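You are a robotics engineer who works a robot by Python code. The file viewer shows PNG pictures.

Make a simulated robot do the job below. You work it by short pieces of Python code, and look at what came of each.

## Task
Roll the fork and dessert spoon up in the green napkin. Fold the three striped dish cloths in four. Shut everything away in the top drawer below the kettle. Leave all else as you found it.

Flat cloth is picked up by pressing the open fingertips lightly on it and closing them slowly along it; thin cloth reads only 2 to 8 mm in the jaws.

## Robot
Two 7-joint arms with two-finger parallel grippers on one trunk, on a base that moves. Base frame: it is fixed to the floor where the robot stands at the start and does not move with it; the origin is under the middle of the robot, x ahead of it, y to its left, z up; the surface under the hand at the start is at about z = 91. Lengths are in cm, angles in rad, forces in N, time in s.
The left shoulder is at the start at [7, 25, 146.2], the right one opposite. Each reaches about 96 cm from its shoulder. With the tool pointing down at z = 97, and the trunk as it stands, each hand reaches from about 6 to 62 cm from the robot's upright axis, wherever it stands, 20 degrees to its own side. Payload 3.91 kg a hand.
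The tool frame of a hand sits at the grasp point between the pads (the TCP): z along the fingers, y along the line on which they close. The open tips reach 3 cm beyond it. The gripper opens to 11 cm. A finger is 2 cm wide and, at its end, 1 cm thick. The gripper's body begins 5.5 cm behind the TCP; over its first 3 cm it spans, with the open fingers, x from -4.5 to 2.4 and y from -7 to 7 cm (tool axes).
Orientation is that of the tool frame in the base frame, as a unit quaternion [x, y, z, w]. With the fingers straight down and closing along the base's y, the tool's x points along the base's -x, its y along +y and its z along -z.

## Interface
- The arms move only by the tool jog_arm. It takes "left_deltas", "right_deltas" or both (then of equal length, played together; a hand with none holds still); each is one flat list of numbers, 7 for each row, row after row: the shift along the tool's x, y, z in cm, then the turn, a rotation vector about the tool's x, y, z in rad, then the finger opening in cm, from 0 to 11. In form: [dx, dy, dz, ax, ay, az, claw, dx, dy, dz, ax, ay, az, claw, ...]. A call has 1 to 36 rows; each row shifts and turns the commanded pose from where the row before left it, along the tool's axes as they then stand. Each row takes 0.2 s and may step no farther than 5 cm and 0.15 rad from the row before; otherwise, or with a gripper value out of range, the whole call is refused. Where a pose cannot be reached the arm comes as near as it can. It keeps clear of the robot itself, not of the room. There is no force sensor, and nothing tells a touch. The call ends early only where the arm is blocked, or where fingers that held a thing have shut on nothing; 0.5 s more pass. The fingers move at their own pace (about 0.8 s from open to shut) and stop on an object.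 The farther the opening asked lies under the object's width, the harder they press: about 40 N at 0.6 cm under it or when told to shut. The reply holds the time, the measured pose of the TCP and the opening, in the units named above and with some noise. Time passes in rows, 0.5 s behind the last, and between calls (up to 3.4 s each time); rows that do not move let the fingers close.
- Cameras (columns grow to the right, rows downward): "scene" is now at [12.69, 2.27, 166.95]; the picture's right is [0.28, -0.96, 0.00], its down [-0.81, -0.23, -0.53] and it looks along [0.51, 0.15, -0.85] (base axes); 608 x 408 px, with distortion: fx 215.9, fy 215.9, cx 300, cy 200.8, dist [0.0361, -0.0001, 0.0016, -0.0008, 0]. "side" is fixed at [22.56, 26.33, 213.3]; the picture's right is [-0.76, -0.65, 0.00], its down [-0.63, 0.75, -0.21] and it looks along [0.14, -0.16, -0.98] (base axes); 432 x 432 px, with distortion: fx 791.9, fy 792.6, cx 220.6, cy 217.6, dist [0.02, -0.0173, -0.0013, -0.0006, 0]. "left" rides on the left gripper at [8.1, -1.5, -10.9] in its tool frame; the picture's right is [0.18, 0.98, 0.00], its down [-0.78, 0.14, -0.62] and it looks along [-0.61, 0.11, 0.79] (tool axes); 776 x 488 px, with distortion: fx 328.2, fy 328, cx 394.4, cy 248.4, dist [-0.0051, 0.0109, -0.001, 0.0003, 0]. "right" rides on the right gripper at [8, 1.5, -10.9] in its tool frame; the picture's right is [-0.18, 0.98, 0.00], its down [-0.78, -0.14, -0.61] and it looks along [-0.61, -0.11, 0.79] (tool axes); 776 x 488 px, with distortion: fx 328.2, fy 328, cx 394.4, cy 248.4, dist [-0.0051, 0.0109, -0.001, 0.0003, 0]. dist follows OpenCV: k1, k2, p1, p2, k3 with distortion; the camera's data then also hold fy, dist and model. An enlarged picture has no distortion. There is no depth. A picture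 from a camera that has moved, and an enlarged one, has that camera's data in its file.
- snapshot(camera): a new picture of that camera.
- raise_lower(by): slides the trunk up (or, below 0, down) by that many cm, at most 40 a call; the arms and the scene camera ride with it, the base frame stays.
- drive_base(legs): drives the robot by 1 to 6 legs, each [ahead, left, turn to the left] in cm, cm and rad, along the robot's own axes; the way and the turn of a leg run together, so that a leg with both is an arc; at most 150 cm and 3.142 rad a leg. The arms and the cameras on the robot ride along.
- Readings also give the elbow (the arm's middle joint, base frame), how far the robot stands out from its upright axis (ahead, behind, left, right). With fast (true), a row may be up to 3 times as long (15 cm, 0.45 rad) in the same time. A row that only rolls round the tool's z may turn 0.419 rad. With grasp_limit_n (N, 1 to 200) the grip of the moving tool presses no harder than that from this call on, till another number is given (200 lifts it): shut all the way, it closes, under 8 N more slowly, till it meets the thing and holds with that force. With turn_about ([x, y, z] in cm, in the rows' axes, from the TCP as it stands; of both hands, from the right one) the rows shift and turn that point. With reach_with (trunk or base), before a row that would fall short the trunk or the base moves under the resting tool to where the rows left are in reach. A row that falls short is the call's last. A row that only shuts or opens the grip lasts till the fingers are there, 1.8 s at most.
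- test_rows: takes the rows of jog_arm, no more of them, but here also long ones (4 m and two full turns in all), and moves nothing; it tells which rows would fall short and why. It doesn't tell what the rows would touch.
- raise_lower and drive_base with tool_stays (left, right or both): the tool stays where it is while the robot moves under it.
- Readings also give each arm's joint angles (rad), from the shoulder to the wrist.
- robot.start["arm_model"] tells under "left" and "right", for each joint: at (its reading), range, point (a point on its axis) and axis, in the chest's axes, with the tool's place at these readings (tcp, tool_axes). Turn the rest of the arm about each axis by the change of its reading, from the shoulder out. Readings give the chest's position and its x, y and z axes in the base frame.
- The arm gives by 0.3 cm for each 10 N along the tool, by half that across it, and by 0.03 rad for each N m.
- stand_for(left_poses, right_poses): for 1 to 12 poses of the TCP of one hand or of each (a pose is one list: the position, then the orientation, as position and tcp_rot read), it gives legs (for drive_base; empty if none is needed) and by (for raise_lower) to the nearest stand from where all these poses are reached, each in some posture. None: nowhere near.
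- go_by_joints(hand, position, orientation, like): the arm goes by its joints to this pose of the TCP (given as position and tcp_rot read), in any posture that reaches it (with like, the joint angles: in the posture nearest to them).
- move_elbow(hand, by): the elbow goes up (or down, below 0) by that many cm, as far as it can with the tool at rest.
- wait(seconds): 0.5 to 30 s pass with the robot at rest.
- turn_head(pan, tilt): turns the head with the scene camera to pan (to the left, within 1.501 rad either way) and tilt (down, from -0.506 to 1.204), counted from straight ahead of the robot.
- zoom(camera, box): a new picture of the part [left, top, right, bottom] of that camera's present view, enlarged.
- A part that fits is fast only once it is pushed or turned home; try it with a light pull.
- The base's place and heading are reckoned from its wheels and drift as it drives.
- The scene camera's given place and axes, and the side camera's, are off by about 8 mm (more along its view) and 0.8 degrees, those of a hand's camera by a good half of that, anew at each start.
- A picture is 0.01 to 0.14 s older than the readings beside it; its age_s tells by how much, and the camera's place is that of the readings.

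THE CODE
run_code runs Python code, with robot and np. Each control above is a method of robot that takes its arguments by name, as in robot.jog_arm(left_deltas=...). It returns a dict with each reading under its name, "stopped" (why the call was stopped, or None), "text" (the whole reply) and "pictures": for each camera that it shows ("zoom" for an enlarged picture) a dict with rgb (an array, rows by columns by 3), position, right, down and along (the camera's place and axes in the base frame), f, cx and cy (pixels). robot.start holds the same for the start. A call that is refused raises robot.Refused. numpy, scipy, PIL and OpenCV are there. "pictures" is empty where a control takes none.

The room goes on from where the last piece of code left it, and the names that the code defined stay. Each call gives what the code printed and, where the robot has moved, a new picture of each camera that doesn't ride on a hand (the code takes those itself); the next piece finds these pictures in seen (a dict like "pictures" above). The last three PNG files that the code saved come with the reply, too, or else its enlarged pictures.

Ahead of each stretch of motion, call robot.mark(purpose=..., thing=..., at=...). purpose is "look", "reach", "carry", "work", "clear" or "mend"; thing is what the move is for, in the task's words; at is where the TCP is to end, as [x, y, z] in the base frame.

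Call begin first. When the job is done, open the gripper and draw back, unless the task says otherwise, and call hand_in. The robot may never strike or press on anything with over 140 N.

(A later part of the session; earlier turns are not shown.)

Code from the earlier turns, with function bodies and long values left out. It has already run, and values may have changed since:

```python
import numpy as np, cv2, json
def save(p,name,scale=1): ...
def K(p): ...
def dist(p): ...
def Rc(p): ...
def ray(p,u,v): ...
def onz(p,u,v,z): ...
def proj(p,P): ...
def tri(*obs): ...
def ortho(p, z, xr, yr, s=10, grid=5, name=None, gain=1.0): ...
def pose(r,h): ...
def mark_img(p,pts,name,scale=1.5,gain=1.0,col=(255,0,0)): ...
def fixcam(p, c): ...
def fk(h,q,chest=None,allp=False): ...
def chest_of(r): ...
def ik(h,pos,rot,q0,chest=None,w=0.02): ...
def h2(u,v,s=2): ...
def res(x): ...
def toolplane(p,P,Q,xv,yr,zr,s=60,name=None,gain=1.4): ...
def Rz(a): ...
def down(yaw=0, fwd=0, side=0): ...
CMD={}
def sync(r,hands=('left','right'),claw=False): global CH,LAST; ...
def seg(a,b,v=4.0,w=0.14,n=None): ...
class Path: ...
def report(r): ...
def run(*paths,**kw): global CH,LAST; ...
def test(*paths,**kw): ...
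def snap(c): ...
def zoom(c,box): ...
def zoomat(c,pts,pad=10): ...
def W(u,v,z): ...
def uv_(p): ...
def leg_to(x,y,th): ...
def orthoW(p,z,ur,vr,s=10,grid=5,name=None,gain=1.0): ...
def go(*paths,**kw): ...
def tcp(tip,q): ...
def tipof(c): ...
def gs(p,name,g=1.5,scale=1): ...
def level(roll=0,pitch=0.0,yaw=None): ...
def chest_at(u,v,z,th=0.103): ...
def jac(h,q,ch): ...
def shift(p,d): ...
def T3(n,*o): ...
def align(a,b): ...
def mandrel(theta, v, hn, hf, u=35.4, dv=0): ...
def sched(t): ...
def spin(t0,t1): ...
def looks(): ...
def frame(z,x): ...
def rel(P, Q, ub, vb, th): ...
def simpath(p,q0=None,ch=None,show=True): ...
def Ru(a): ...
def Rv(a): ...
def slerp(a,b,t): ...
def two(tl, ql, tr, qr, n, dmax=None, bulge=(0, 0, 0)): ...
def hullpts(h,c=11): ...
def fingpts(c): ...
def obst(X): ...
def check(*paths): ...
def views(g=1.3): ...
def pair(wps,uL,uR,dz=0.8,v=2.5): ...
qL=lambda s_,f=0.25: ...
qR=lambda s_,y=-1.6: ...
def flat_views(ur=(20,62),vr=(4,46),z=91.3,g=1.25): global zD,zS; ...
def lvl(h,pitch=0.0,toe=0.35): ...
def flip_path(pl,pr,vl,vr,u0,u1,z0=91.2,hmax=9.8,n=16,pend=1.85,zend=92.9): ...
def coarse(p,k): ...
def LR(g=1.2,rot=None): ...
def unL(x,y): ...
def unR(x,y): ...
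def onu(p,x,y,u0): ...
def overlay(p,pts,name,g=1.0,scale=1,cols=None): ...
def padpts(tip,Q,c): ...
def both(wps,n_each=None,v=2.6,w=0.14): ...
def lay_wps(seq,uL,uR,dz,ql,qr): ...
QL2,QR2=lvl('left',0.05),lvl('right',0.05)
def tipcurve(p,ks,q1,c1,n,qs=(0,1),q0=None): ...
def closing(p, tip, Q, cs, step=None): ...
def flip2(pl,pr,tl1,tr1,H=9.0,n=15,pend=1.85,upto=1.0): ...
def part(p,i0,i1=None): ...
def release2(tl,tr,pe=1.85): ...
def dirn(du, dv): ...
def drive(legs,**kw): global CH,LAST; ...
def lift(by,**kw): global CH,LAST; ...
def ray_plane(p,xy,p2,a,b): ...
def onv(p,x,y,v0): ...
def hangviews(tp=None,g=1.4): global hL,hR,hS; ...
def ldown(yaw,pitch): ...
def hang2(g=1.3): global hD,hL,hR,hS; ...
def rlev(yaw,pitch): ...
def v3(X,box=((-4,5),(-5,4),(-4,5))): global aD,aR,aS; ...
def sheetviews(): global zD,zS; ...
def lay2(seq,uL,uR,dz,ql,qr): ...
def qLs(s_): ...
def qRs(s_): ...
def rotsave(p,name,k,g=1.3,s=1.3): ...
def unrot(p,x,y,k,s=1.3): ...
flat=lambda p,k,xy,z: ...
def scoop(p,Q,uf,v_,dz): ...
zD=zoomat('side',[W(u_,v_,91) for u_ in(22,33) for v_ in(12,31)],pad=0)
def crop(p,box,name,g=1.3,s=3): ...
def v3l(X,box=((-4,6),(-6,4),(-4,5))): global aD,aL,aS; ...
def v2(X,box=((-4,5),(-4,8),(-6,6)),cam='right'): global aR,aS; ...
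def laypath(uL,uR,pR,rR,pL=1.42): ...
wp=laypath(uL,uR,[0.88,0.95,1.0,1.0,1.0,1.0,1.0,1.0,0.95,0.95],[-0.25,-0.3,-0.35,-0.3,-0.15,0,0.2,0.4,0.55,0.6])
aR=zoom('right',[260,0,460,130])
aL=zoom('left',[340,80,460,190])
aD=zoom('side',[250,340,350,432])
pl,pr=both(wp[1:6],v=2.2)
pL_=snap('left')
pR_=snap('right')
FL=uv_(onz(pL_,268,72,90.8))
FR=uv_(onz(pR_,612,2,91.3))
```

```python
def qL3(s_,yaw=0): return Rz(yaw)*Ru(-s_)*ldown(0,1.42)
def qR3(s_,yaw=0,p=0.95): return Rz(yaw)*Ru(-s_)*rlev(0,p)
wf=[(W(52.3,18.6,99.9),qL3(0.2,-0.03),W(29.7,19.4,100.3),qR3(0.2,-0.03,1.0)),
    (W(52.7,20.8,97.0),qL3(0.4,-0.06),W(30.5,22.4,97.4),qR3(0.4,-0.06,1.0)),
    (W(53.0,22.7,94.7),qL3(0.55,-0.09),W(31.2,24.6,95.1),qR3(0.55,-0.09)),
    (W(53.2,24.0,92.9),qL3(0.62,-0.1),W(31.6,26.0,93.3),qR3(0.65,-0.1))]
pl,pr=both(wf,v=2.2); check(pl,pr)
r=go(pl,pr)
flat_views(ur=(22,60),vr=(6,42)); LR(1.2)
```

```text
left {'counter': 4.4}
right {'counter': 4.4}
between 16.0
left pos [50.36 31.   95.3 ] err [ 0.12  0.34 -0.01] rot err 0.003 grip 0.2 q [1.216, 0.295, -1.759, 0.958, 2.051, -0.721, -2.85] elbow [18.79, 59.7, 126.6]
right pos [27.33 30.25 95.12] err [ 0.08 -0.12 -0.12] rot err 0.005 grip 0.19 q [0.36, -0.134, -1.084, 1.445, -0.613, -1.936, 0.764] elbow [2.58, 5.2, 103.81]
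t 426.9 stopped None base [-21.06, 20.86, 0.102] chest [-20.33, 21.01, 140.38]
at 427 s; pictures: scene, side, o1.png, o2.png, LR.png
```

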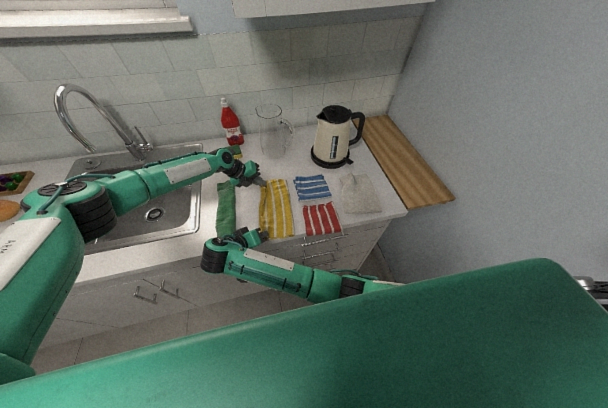

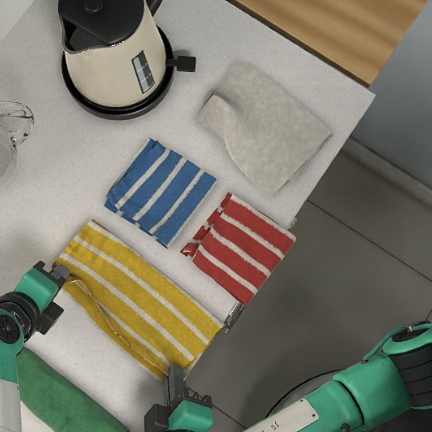

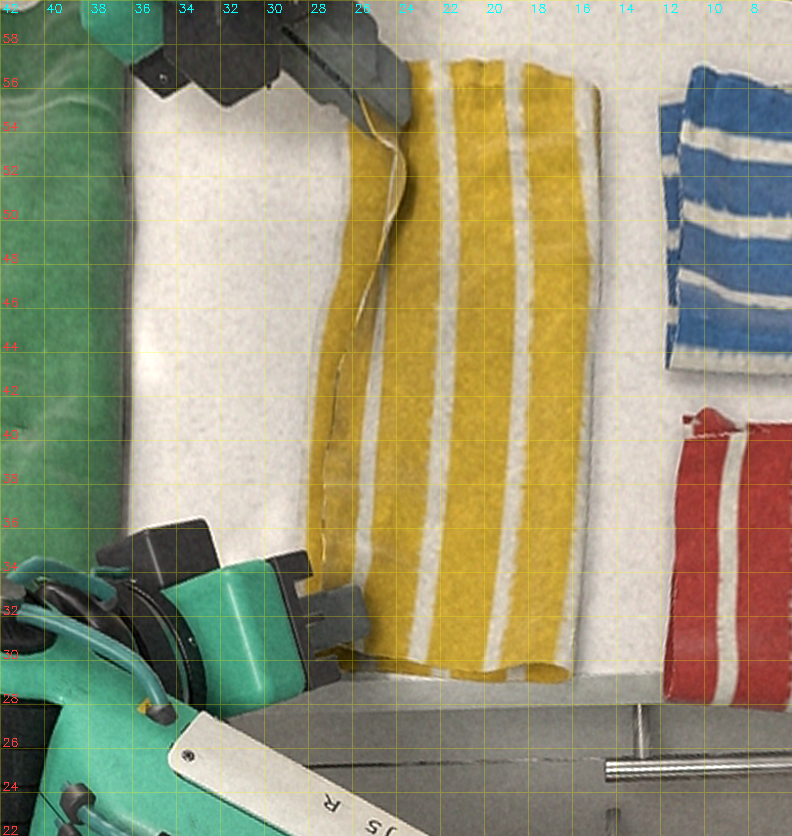

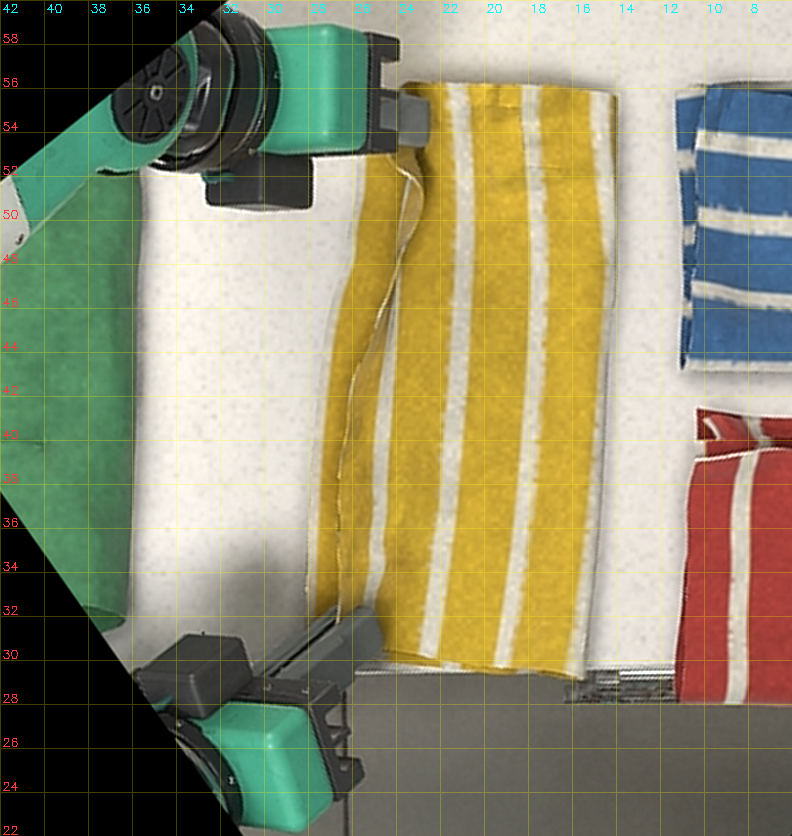

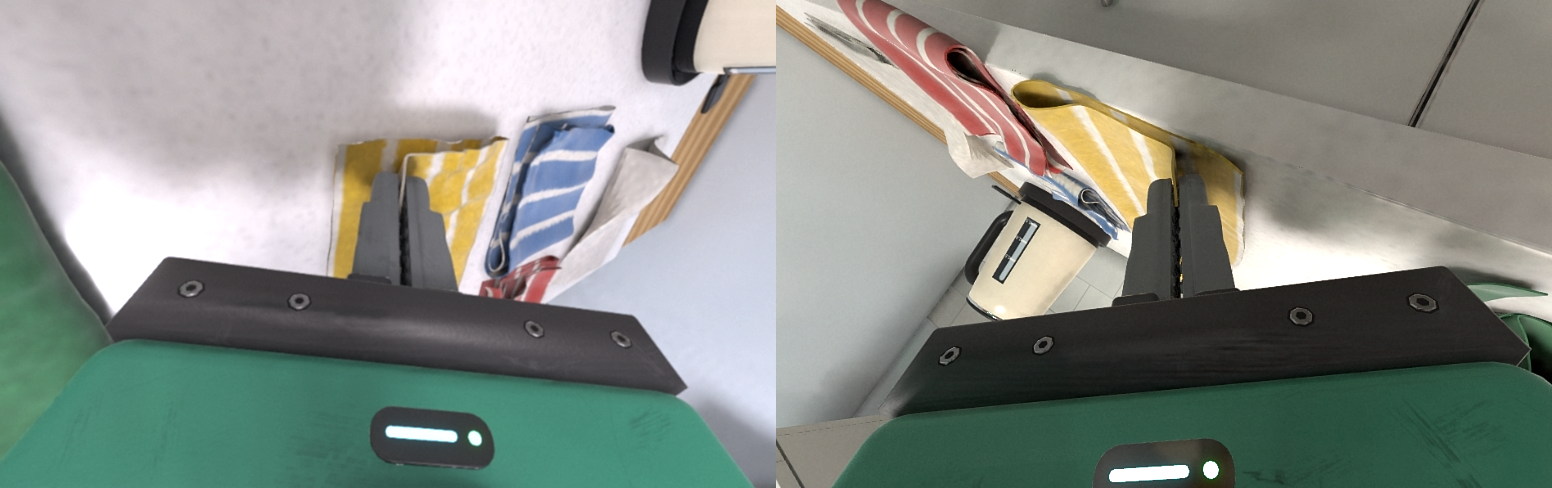

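```python
tl,tr=W(53.1,24.1,91.9),W(31.4,26.2,92.6); ql,qr=qL3(0.7,-0.1),qR3(0.7,-0.1,0.92)
pl,pr=both([(tl,ql,tr,qr)])
for p,t,q,du in((pl,tl,ql,0),(pr,tr,qr,-0.3)):
    for dv,dz,c in[(0.08,0.15,0.9),(0.4,0.4,1.6),(1.2,0.7,2.0),(2.4,1.3,2.4),(3.6,2.8,3.0),(4.2,5,3.5)]:
        p.to(tcp(t+W(du*dv,dv,dz),q),q,c,n=1)
check(pl,pr)
robot.mark(purpose='clear',thing='yellow striped dish cloth, first fold',at=[float(x) for x in pr.end[0]])
r=go(pl,pr)
flat_views(ur=(22,60),vr=(6,42)); LR(1.2)
```

```text
left {'counter': 2.5}
right {'counter': 3.4}
between 16.3
Traceback (most recent call last):
  File "code200", line 8, in <module>
    r=go(pl,pr)
  File "code15", line 15, in go
    raise RuntimeError(t['text'])
RuntimeError: right hand would fall short: row 5, 6, 7 (row 5: the arm would meet the robot's body; short by 0.5 cm and 0.0 rad; another posture of the arm reaches the last pose; with reach_with the robot looks for a place from which the rows are in reach)
at 427 s; pictures: scene, side
```

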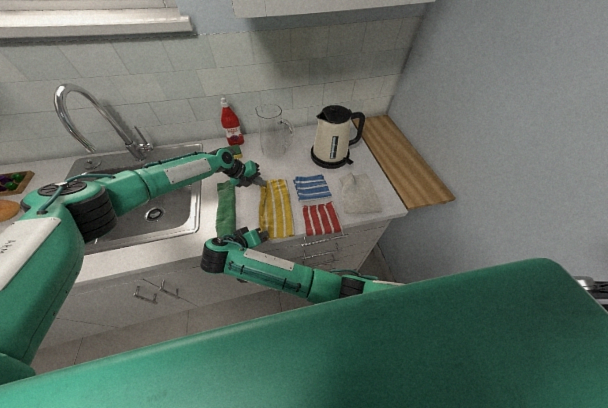

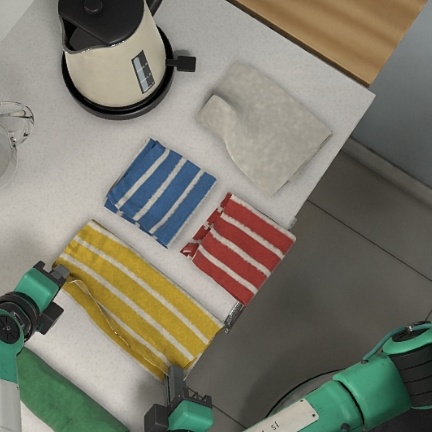

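```python
qr=qR3(0.7,-0.08,0.85)
pl,pr=both([(tl,ql,tr,qr)])
steps=[(0.08,0.15,0.9),(0.4,0.4,1.6),(1.2,0.7,2.0),(2.4,1.3,2.4),(3.6,2.8,3.0),(4.2,5,3.5)]
for dv,dz,c in steps: pl.to(tcp(tl+W(0,dv,dz),ql),ql,c,n=1)
for i,(dv,dz,c) in enumerate(steps):
    f=max(0,i-1)/4; q=qR3(0.7-0.25*f,-0.08+0.2*f,0.85-0.05*f)
    pr.to(tcp(tr+W(-0.6*dv,0.8*dv,dz),q),q,c,n=1)
check(pl,pr)
robot.mark(purpose='clear',thing='yellow striped dish cloth, first fold',at=[float(x) for x in pr.end[0]])
r=go(pl,pr)
flat_views(ur=(22,60),vr=(6,42)); LR(1.2)
```

```text
left {'counter': 2.5}
right {'counter': 3.3}
between 17.1
left pos [49.74 35.39 99.23] err [0.01 0.27 0.06] rot err 0.007 grip 3.5 q [1.236, 0.433, -1.707, 1.075, 2.124, -0.75, -2.911] elbow [17.01, 64.81, 128.0]
right pos [23.76 32.45 99.4 ] err [ 0.06 -0.18 -0.14] rot err 0.004 grip 3.46 q [0.267, -0.033, -1.147, 1.754, -0.642, -1.733, 0.691] elbow [-0.4, 0.89, 102.2]
t 428.7 stopped None base [-21.06, 20.86, 0.102] chest [-20.4, 20.98, 140.43]
at 429 s; pictures: scene, side, o1.png, o2.png, LR.png
```

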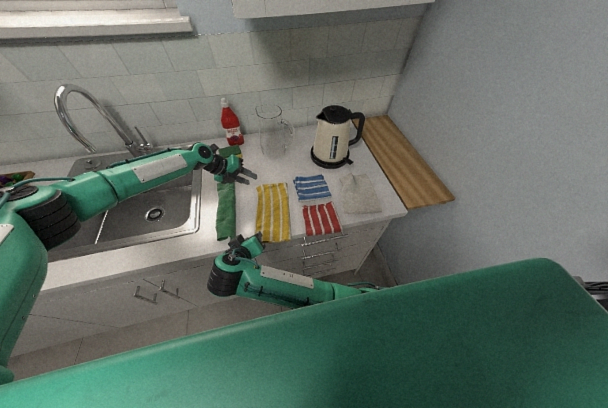

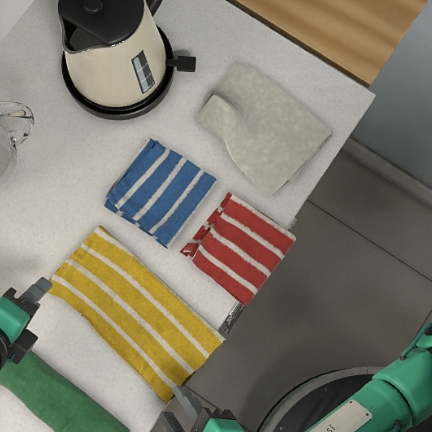

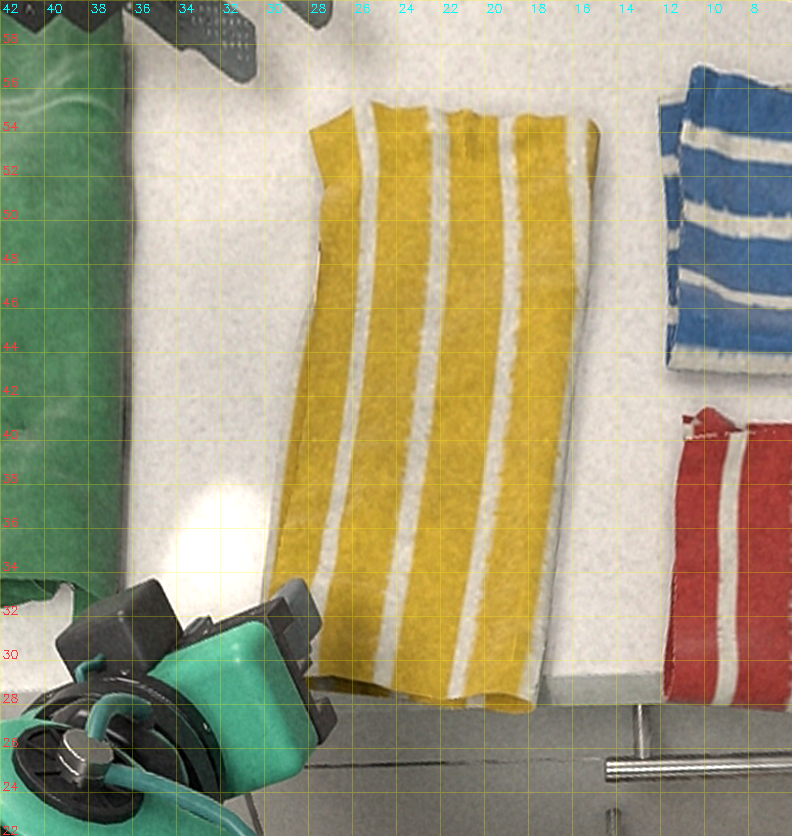

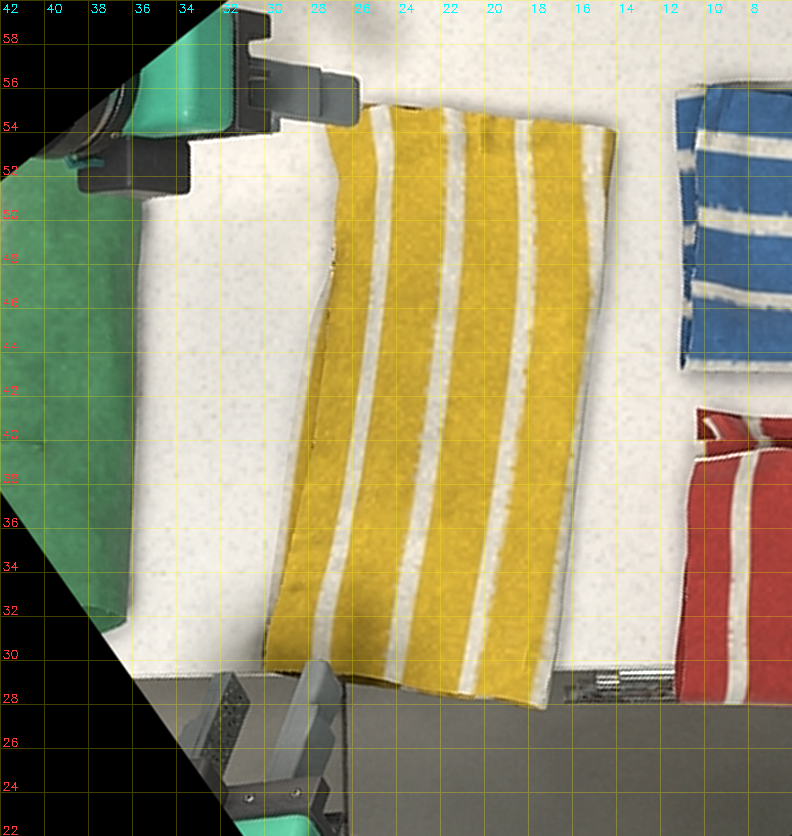

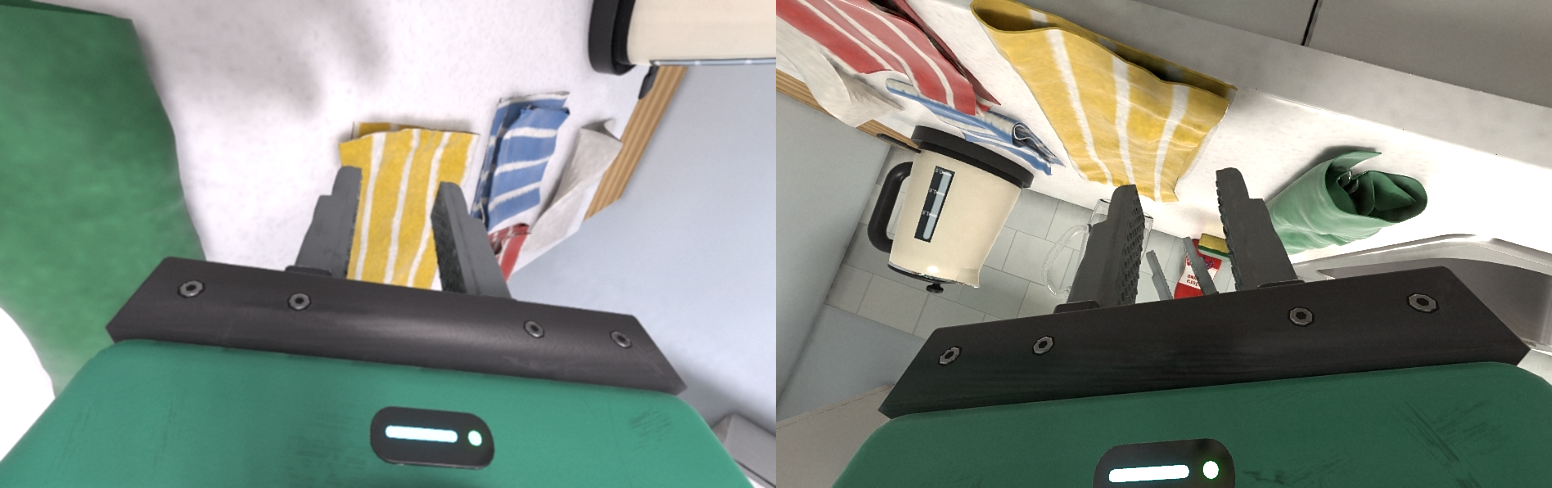

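```python
print(uv_(QL2.apply([0,0,1])).round(2),uv_(QR2.apply([0,0,1])).round(2))
pit=1.0
qa,qb=rlev(-0.11,pit),rlev(0.02,pit)
# pressing point (lower edge of the tips) in the side frame -> right told
a=np.array([36.0,22.7]); b=np.array([27.05+7.4,22.3]); off=np.array([0.1+np.sin(pit),0.3])
pa,pb=a+off,b+off
pr=Path('right'); tipcurve(pr,[tipof(CMD['right']),W(pa[0]-1.5,pa[1]+1.2,96),W(*pa,93.2)],qa,6.5,5)
pr.to(tcp(W(*pa,91.85),qa),qa,6.5,n=2)
n0=len(pr.L)
pr.to(tcp(W(*pb,91.85),qb),qb,6.5,n=4)
pr.to(tcp(W(*pb,95.5),qb),qb,6.5,n=2)
pl=Path('left'); tipcurve(pl,[tipof(CMD['left']),W(47,35,104),W(35,42,105),W(25,41,100)],QL2,4,len(pr.L))
check(pl,pr); test(pl,pr); simpath(pl); simpath(pr)
```

```text
[ 0.94 -0.34 -0.05] [ 0.94  0.34 -0.05]
left {}
right {'counter': 6.7}
between 10.9
every row is in reach
[ 1.24  0.54 -1.7   1.22  2.12 -0.64 -2.84] e0.0 elbow [ 21.  67. 129.] wrist [ 48.  45. 115.]
[ 1.27  0.74 -1.75  1.51  2.06 -0.38 -2.66] e0.0 elbow [ 17.  73. 131.] wrist [ 42.  49. 117.]
[ 1.32  0.88 -1.9   1.73  2.03 -0.05 -2.54] e0.0 elbow [ 14.  77. 133.] wrist [ 35.  52. 115.]
[ 1.29  1.02 -2.    1.92  2.09  0.26 -2.59] e0.0 elbow [  9.  81. 134.] wrist [ 26.  55. 113.]
[ 1.16  1.11 -2.01  2.06  2.06  0.56 -2.6 ] e0.0 elbow [  5.  83. 132.] wrist [ 18.  55. 111.]
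[ 0.97  1.08 -2.02  2.12  1.98  0.91 -2.59] e0.0 elbow [  4.  82. 128.] wrist [ 11.  53. 107.]
[ 0.75  0.95 -2.01  2.08  1.88  1.27 -2.57] e0.0 elbow [  4.  79. 122.] wrist [  4.  49. 101.]
[ 0.75  0.95 -2.01  2.08  1.88  1.27 -2.57] e0.0 elbow [  4.  79. 122.] wrist [  4.  49. 101.]
[ 0.27 -0.02 -1.05  1.76 -0.56 -1.69  0.71] e0.0 elbow [  0.   0. 102.] wrist [ 16.  32. 113.]
[ 0.27 -0.01 -0.88  1.76 -0.41 -1.62  0.76] e0.0 elbow [  0.  -0. 102.] wrist [ 21.  28. 114.]
[ 0.24 -0.01 -0.74  1.7  -0.27 -1.51  0.83] e0.0 elbow [ -1.  -1. 102.] wrist [ 25.  24. 112.]
[ 0.24 -0.   -0.74  1.68 -0.27 -1.48  0.84] e0.0 elbow [ -1.  -1. 102.] wrist [ 25.  24. 110.]
[ 0.22  0.03 -0.75  1.71 -0.24 -1.46  0.8 ] e0.0 elbow [ -1.  -2. 102.] wrist [ 24.  23. 110.]
[ 0.21  0.06 -0.76  1.75 -0.2  -1.44  0.75] e0.0 elbow [ -2.  -3. 102.] wrist [ 24.  22. 110.]
[ 0.24  0.05 -0.75  1.82 -0.18 -1.54  0.72] e0.0 elbow [ -1.  -3. 102.] wrist [ 24.  22. 114.]
[ 0.24  0.05 -0.75  1.82 -0.18 -1.54  0.72] e0.0 elbow [ -1.  -3. 102.] wrist [ 24.  22. 114.]
at 429 s; pictures: scene, side
```

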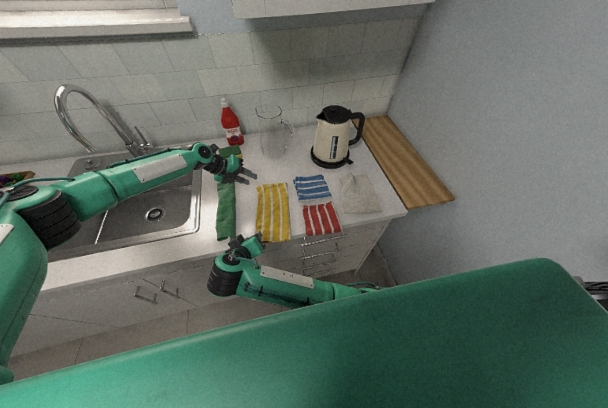

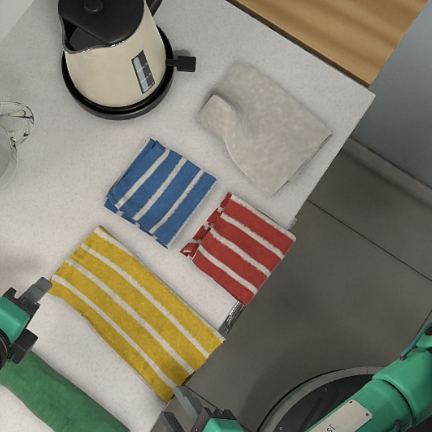

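```python
o=simpath(pl,show=False); qL_end=o[-1][0]
o2=simpath(pr,show=False); qR_end=o2[-1][0]
xl=Path('left',pl.end); xr=Path('right',pr.end)
xl.to(tcp(W(24,29,91),QL2),QL2,4).to(tcp(W(28.3,27.5,91),QL2),QL2,4)
tipcurve(xr,[tipof(xr.end),W(27,19,99),W(23.5,15.5,94),W(25,16.5,91.7)],QR2,4,14); xr.to(tcp(W(29,17.5,91.7),QR2),QR2,4)
check(xl,xr)
xl,xr=flip2(xl,xr,W(50.8,27.5,92.7),W(51.3,17.5,93))
a_=simpath(xl,q0=qL_end,show=False); b_=simpath(xr,q0=qR_end,show=False)
for x in a_[::2]: print(x[0].round(2),round(x[1],1),x[2].round(0))
for x in b_[::2]: print(x[0].round(2),round(x[1],1),x[2].round(0))
```

```text
left {}
right {'counter': 7.5}
between 2.8
[ 0.71  0.85 -1.99  2.01  1.89  1.3  -2.59] 0.0 [  5.  77. 119.]
[ 0.63  0.66 -1.97  1.86  1.91  1.35 -2.62] 0.0 [  7.  71. 114.]
[ 0.62  0.55 -1.94  1.74  1.95  1.33 -2.61] 0.0 [  8.  67. 112.]
[ 0.69  0.57 -1.9   1.83  2.16  1.24 -2.68] 0.0 [ 10.  68. 113.]
[ 0.84  0.63 -1.85  1.99  2.61  1.12 -2.81] 0.0 [ 13.  70. 118.]
[ 1.57  0.34 -2.57  2.    2.86  1.   -2.06] 3.7 [ 26.  60. 139.]
[ 1.71  0.37 -2.57  1.87  2.86  0.48 -1.85] 7.0 [ 26.  61. 144.]
[ 1.74  0.32 -2.41  1.68  1.33 -0.38 -0.07] 0.0 [ 26.  59. 145.]
[ 1.54  0.36 -2.17  1.41  1.82 -0.63 -0.67] 0.0 [ 26.  60. 138.]
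[ 1.39  0.27 -2.02  1.06  2.06 -0.9  -0.98] 0.0 [ 26.  57. 133.]
[ 1.28  0.09 -1.93  0.58  2.2  -1.22 -1.2 ] 0.0 [ 26.  50. 128.]
[ 0.23  0.09 -0.82  1.89 -0.26 -1.55  0.68] 0.0 [ -1.  -5. 102.]
[ 0.22  0.19 -0.97  1.98 -0.41 -1.55  0.6 ] 0.0 [ -2.  -8. 102.]
[ 0.21  0.29 -1.11  2.04 -0.57 -1.51  0.53] 0.0 [ -2. -12. 103.]
[ 0.22  0.4  -1.24  2.07 -0.73 -1.44  0.46] 0.0 [ -3. -16. 104.]
[ 0.22  0.51 -1.36  2.05 -0.92 -1.34  0.44] 0.0 [ -3. -20. 106.]
[ 0.24  0.61 -1.46  1.97 -1.12 -1.24  0.45] 0.0 [ -3. -23. 107.]
[ 0.29  0.63 -1.54  1.85 -1.3  -1.16  0.44] 0.0 [ -2. -24. 108.]
[ 0.36  0.61 -1.56  1.75 -1.34 -1.08  0.44] 0.0 [  0. -23. 109.]
[ 0.42  0.63 -1.53  1.85 -1.08 -1.01  0.31] 0.0 [  2. -24. 110.]
[ 0.58  0.67 -1.52  2.   -0.54 -0.99  0.09] 0.0 [  6. -26. 113.]
[ 0.8   0.68 -1.5   2.02  0.04 -1.   -0.07] 0.0 [ 12. -26. 118.]
[ 0.98  0.65 -1.47  1.92  0.59 -1.01 -0.25] 0.0 [ 16. -25. 122.]
[ 1.06  0.57 -1.42  1.69  1.05 -1.06 -0.49] 0.0 [ 19. -22. 124.]
[ 1.07  0.47 -1.39  1.41  1.29 -1.12 -0.69] 0.0 [ 21. -18. 123.]
[ 1.07  0.32 -1.35  1.06  1.47 -1.24 -0.91] 0.0 [ 23. -13. 122.]
[ 1.12  0.11 -1.3   0.57  1.59 -1.41 -1.15] 0.0 [ 24.  -4. 123.]
at 429 s; pictures: none, as the robot has not moved
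```

```python
Qi=lvl('left',1.0,0.0)
Qi=slerp(ldown(0,1.05),Qi,0.55)
pl=Path('left'); tipcurve(pl,[tipof(CMD['left']),W(50,35,103),W(44,41,105)],Qi,4,6); tipcurve(pl,[tipof(pl.end),W(34,43,105),W(25,41,100)],QL2,4,9)
o=simpath(pl,show=False)
for x in o: print(x[0].round(2),round(x[1],1),x[2].round(0))
check(pl,pr); test(pl,pr)
```

```text
[ 1.35  0.51 -1.84  1.26  1.99 -0.6  -2.58] 0.0 [ 23.  66. 132.]
[ 1.49  0.56 -2.01  1.43  1.74 -0.48 -2.12] 0.0 [ 23.  67. 137.]
[ 1.53  0.61 -2.02  1.58  1.33 -0.53 -1.61] 0.0 [ 22.  69. 138.]
[ 1.53  0.66 -1.98  1.7   1.05 -0.69 -1.25] 0.0 [ 21.  71. 138.]
[ 1.52  0.7  -1.97  1.81  0.89 -0.87 -0.99] 0.0 [ 20.  72. 138.]
[ 1.52  0.72 -1.96  1.91  0.79 -1.06 -0.78] 0.0 [ 19.  73. 138.]
[ 1.46  0.82 -1.95  2.02  0.59 -1.02 -0.66] 0.0 [ 17.  76. 137.]
[ 1.38  0.9  -1.92  2.11  0.39 -0.99 -0.53] 0.0 [ 14.  78. 135.]
[ 1.28  0.98 -1.9   2.19  0.16 -0.96 -0.4 ] 0.0 [ 11.  80. 133.]
[ 1.18  1.04 -1.88  2.24 -0.08 -0.94 -0.26] 0.0 [  8.  81. 131.]
[ 1.06  1.08 -1.86  2.26 -0.34 -0.93 -0.1 ] 0.0 [  6.  82. 130.]
[ 0.94  1.09 -1.85  2.26 -0.61 -0.95  0.08] 0.0 [  4.  82. 128.]
[ 0.83  1.08 -1.86  2.23 -0.87 -1.01  0.26] 0.0 [  3.  82. 126.]
[ 0.74  1.03 -1.88  2.16 -1.1  -1.1   0.42] 0.0 [  2.  81. 124.]
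[ 0.66  0.97 -1.9   2.08 -1.29 -1.21  0.56] 0.0 [  2.  80. 121.]
left {}
right {'counter': 6.7}
between 10.4
every row is in reach
at 429 s; pictures: scene, side
```

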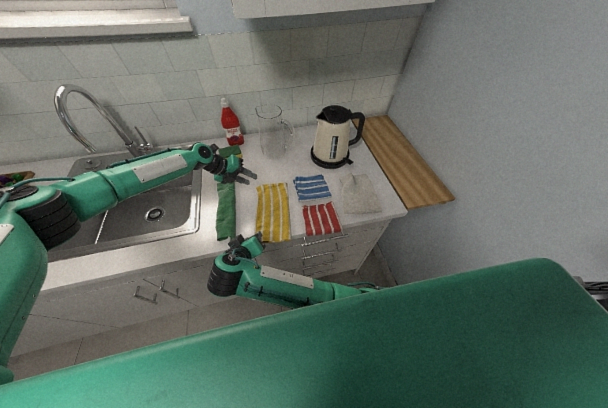

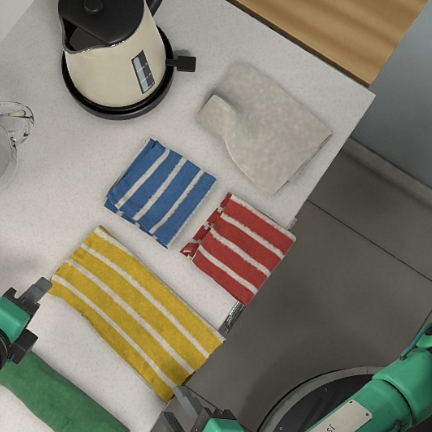

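```python
robot.mark(purpose='work',thing='yellow striped dish cloth, slide to the counter edge',at=[float(x) for x in pr.end[0]])
r=go(pl,pr)
flat_views(ur=(22,60),vr=(6,42)); LR(1.2)
```

```text
Traceback (most recent call last):
  File "code205", line 2, in <module>
    r=go(pl,pr)
  File "code15", line 16, in go
    return run(*paths,**kw)
  File "code9", line 58, in run
    r=robot.jog_arm(**{p.h+'_deltas':p.rows(i0,i1) for p in paths},**kw)
Refused: row 1 steps farther than a row can; nothing moved
at 429 s; pictures: scene, side
```

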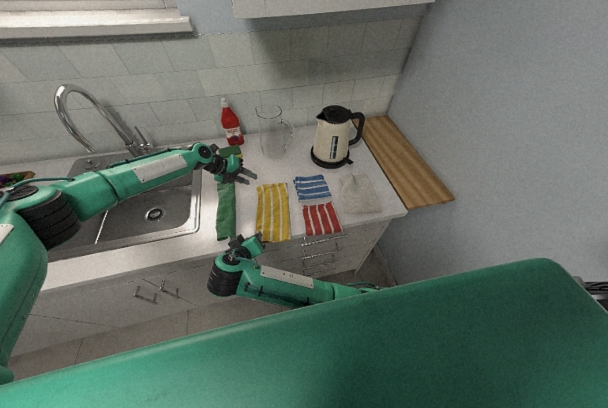

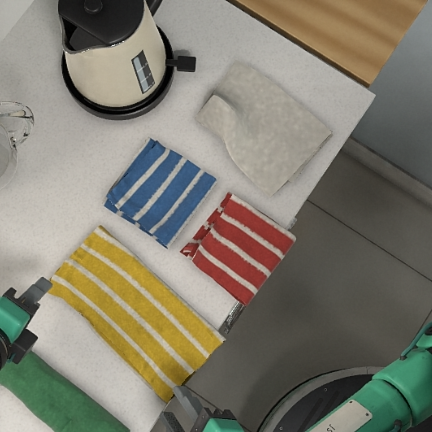

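```python
def refine(p,v=4.6,w=0.145):
    q=Path(p.h,p.start)
    for P,Q,c in p.L: q.to(P,Q,c,v=v,w=w,n=1)
    return q
def steps_of(p):
    R=np.array(p.rows()).reshape(-1,7); return np.linalg.norm(R[:,:3],axis=1).max().round(2),np.linalg.norm(R[:,3:6],axis=1).max().round(3),len(R)
print(steps_of(pl),steps_of(pr))
pl=Path('left'); n1=int(np.ceil((CMD['left'][1].inv()*Qi).magnitude()/0.14)); n2=int(np.ceil((Qi.inv()*QL2).magnitude()/0.14))
tipcurve(pl,[tipof(CMD['left']),W(50,35,103),W(44,41,105)],Qi,4,n1); tipcurve(pl,[tipof(pl.end),W(34,43,105),W(25,41,100)],QL2,4,n2)
pr=Path('right'); tipcurve(pr,[tipof(CMD['right']),W(pa[0]-1.5,pa[1]+1.2,96),W(*pa,93.2)],qa,6.5,6)
pr.to(tcp(W(*pa,91.85),qa),qa,6.5,n=2); pr.to(tcp(W(*pb,91.85),qb),qb,6.5,n=5); pr.to(tcp(W(*pb,95.5),qb),qb,6.5,n=2)
print(steps_of(pl),steps_of(pr))
r=go(pl,pr)
flat_views(ur=(22,60),vr=(6,42)); LR(1.2)
```

```text
(np.float64(3.35), np.float64(0.175), 15) (np.float64(3.01), np.float64(0.112), 15)
(np.float64(2.85), np.float64(0.132), 17) (np.float64(2.53), np.float64(0.093), 15)
left pos [ 18.14  44.05 100.21] err [0.04 0.11 0.07] rot err 0.005 grip 4.1 q [0.747, 0.951, -2.005, 2.086, -1.258, -1.274, 0.559] elbow [-3.41, 79.41, 121.69]
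right pos [31.54 25.53 97.91] err [ 0.06 -0.14 -0.11] rot err 0.002 grip 6.46 q [0.23, 0.052, -0.745, 1.833, -0.185, -1.538, 0.719] elbow [-0.78, -3.1, 101.8]
t 433.1 stopped None base [-21.06, 20.86, 0.102] chest [-20.52, 21.06, 140.37]
at 433 s; pictures: scene, side, o1.png, o2.png, LR.png
```

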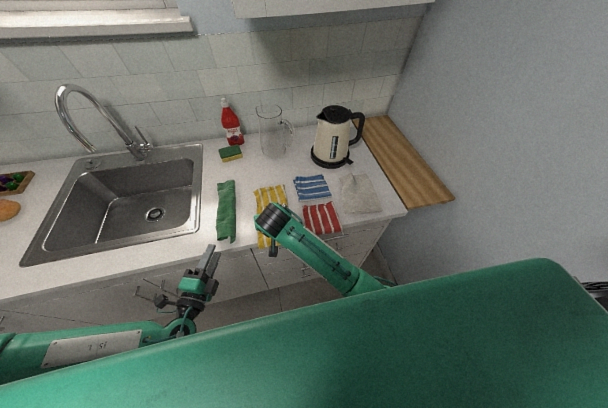

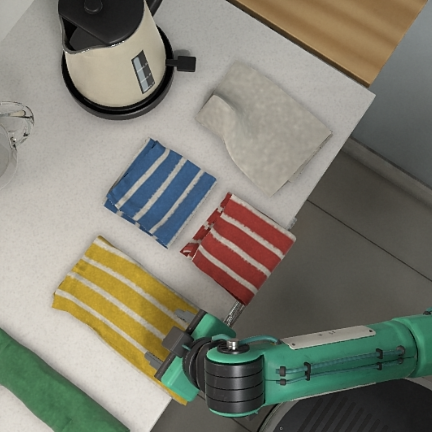

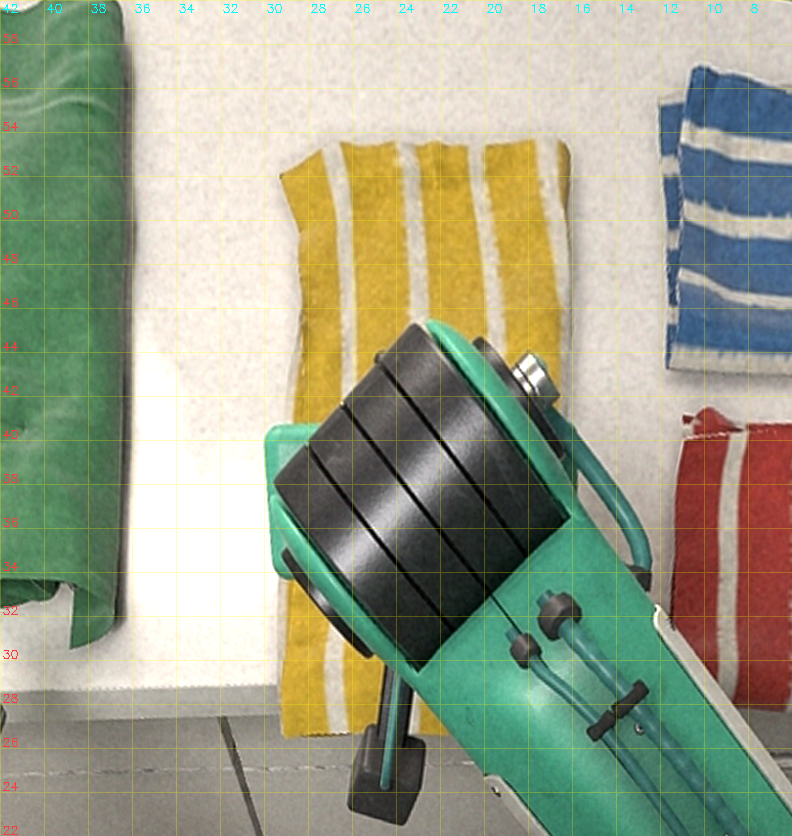

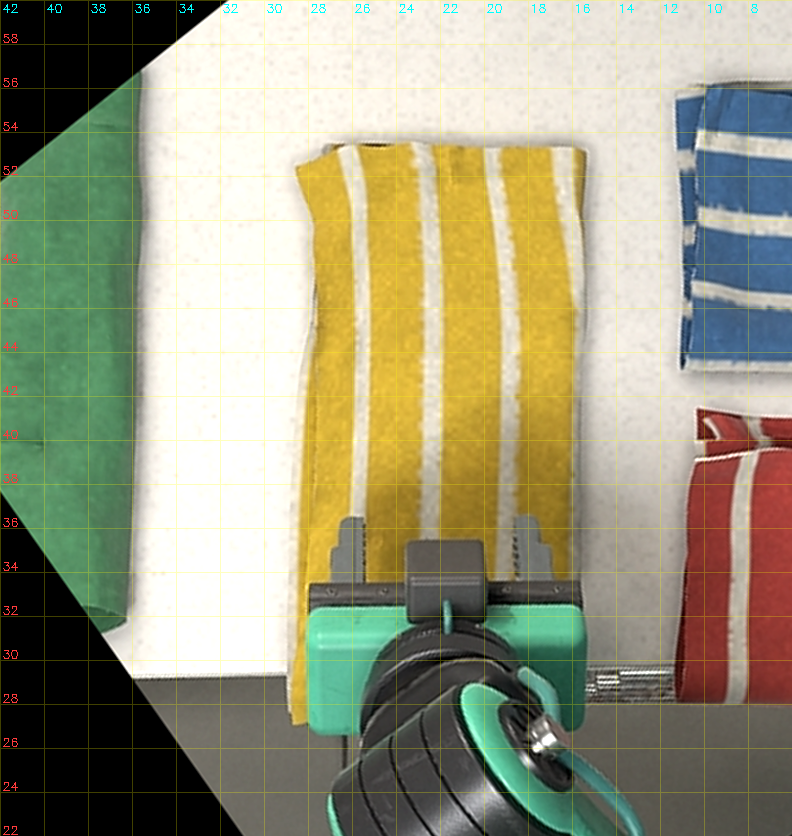

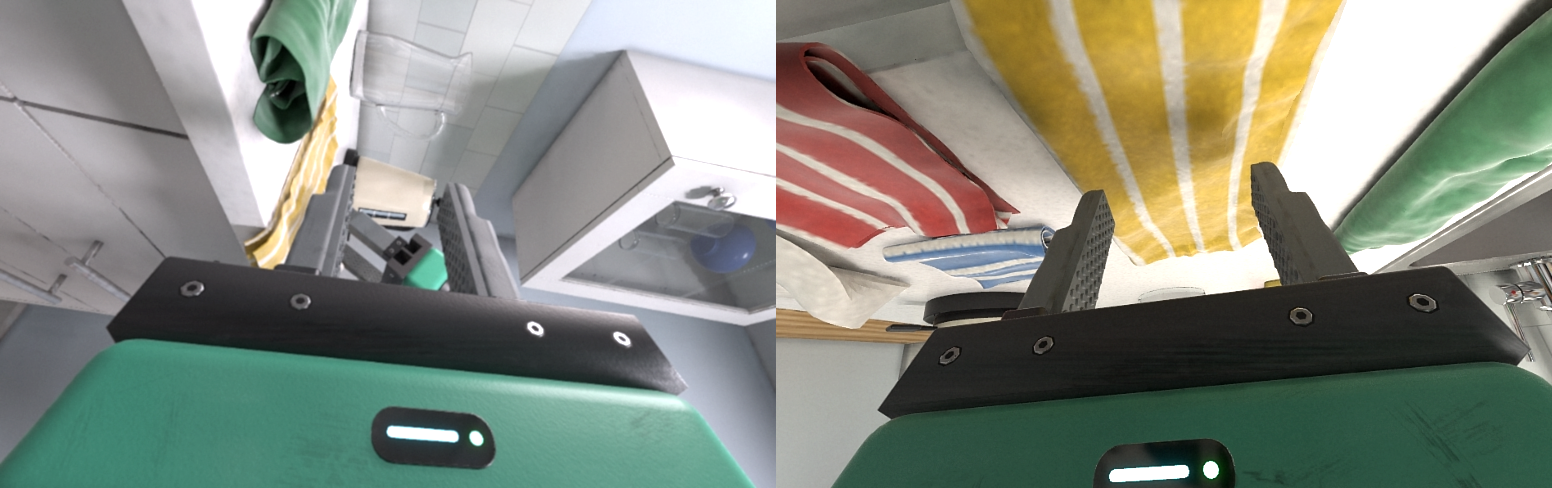

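```python
zl,zr=QL2.apply([0,0,1]),QR2.apply([0,0,1])
tl0,tr0=W(28.3,27.9,91.0),W(29.05,17.6,91.55)
pr=Path('right'); n=int(np.ceil((CMD['right'][1].inv()*QR2).magnitude()/0.14))
tipcurve(pr,[tipof(CMD['right']),W(30,20,97.5),W(25.5,17,96.5),tr0-4.2*zr],QR2,4,n,qs=(0,1))
pl=Path('left').hold(3); tipcurve(pl,[tipof(CMD['left']),W(23.5,35,94.5),tl0-4.2*zl],QL2,4,n-3)
check(pl,pr); print(steps_of(pl),steps_of(pr))
for P,Q,c in pr.L: print(uv_(tipof((P,Q,c))).round(1), min((tipof((P,Q,c))+Q.apply([x,s*(c/2+1),0]))[2] for x in(-1,1) for s in(-1,1)).round(1))
robot.mark(purpose='reach',thing='yellow striped dish cloth, near corners',at=[float(x) for x in tcp(tr0,QR2)])
r=go(pl,pr)
LR(1.2,rot=True); flat_views(ur=(20,40),vr=(8,36))
```

```text
left {}
right {}
between 10.4
(np.float64(1.42), np.float64(0.0), 14) (np.float64(1.71), np.float64(0.138), 14)
[34.4 22.2 96.1] 95.2
[33.3 21.7 96.7] 95.3
[32.3 21.2 97.1] 95.3
[31.3 20.7 97.4] 95.2
[30.3 20.2 97.5] 95.0
[29.2 19.6 97.5] 94.7
[28.  18.8 97.3] 94.3
[26.8 18.1 97.1] 93.9
[25.9 17.4 96.8] 93.5
[25.5 17.  96.5] 93.1
[25.3 16.7 95.8] 92.5
[25.2 16.4 94.7] 91.4
[25.1 16.2 93.3] 90.1
[25.1 16.2 91.7] 88.7
left pos [18.61 32.4  91.39] err [0.04 0.12 0.05] rot err 0.007 grip 4.1 q [0.602, 0.585, -1.957, 1.782, -1.216, -1.36, 0.51] elbow [0.4, 68.7, 111.68]
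right pos [20.82 17.1  91.78] err [ 0.06 -0.08 -0.11] rot err 0.002 grip 3.96 q [0.304, 0.637, -1.543, 1.785, -1.388, -1.087, 0.436] elbow [0.7, -24.4, 108.6]
t 437.1 stopped None base [-21.06, 20.86, 0.102] chest [-20.54, 20.89, 140.4]
at 437 s; pictures: scene, side, LR.png, o1.png, o2.png
```

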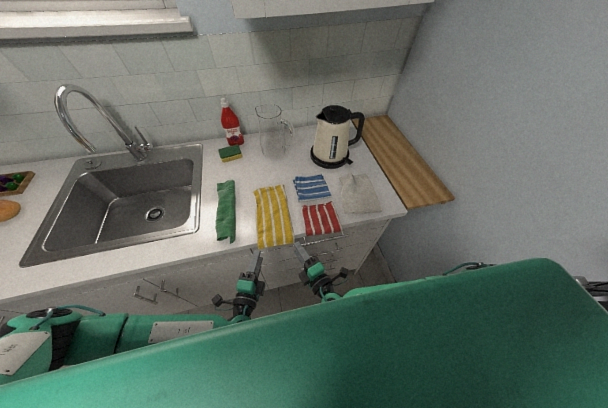

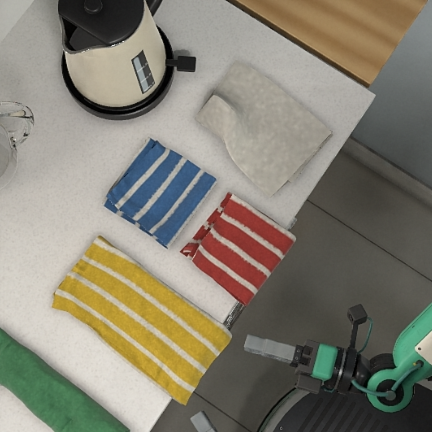

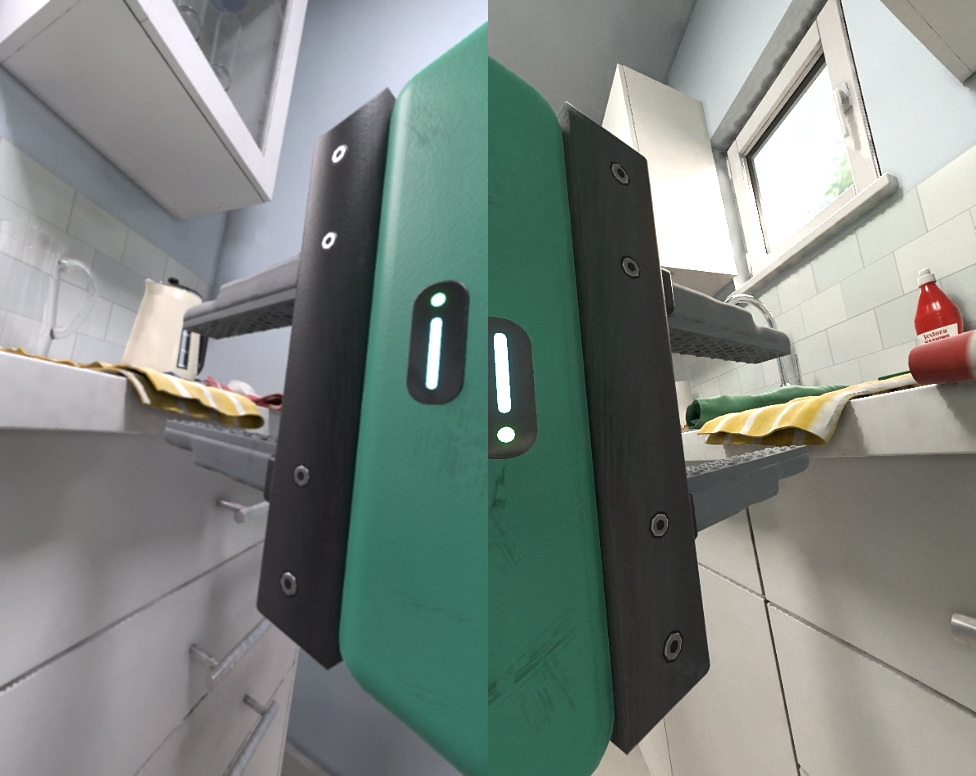

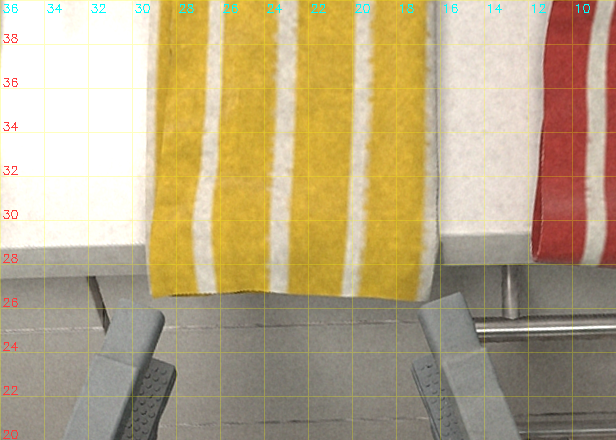

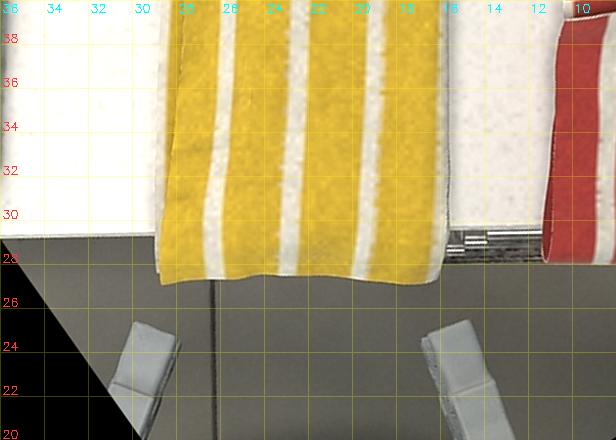

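```python
aL=zoom('left',[300,90,480,280]); aR=zoom('right',[290,120,480,300])
rotsave(aL,'a.png',1,1.1,1.3); rotsave(aR,'b.png',-1,1.3,1.3)
print(aL['rgb'].shape,aR['rgb'].shape)
```

```text
(487, 776, 3) (487, 776, 3)
at 437 s; pictures: a.png, b.png
```

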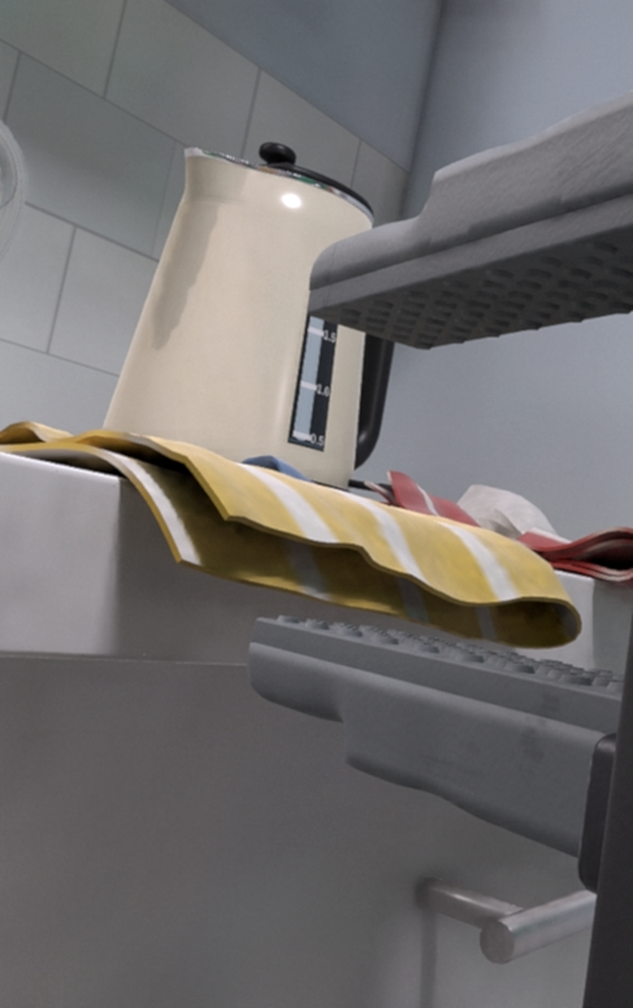

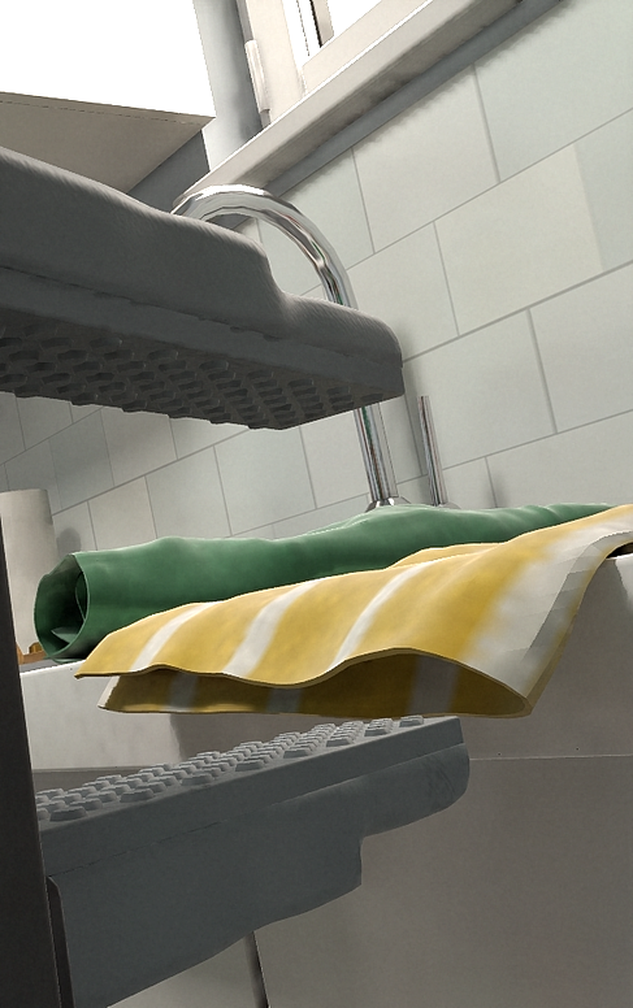

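```python
for n,p,k,xy,u0 in[('L lower corner',aL,1,(180,560),27.2),('L upper corner',aL,1,(225,517),26.8),('L counter edge',aL,1,(60,466),28.9),('L finger',aL,1,(258,619),24.7),('R crease low',aR,-1,(528,714),27.4),('R lower mid',aR,-1,(400,716),27.6),('R edge',aR,-1,(625,556),29.7),('R finger',aR,-1,(457,717),25.45)]:
    print(n,uv_(onu(p,*unrot(p,*xy,k),u0)).round(2))
```

```text
L lower corner [27.2  29.55 89.65]
L upper corner [26.8  29.2  90.42]
L counter edge [28.9  30.72 90.73]
L finger [24.7  30.19 89.14]
R crease low [27.4  15.81 89.33]
R lower mid [27.6  18.59 89.38]
R edge [29.7  15.49 91.2 ]
R finger [25.45 15.15 89.64]
at 437 s; pictures: none, as the robot has not moved
```

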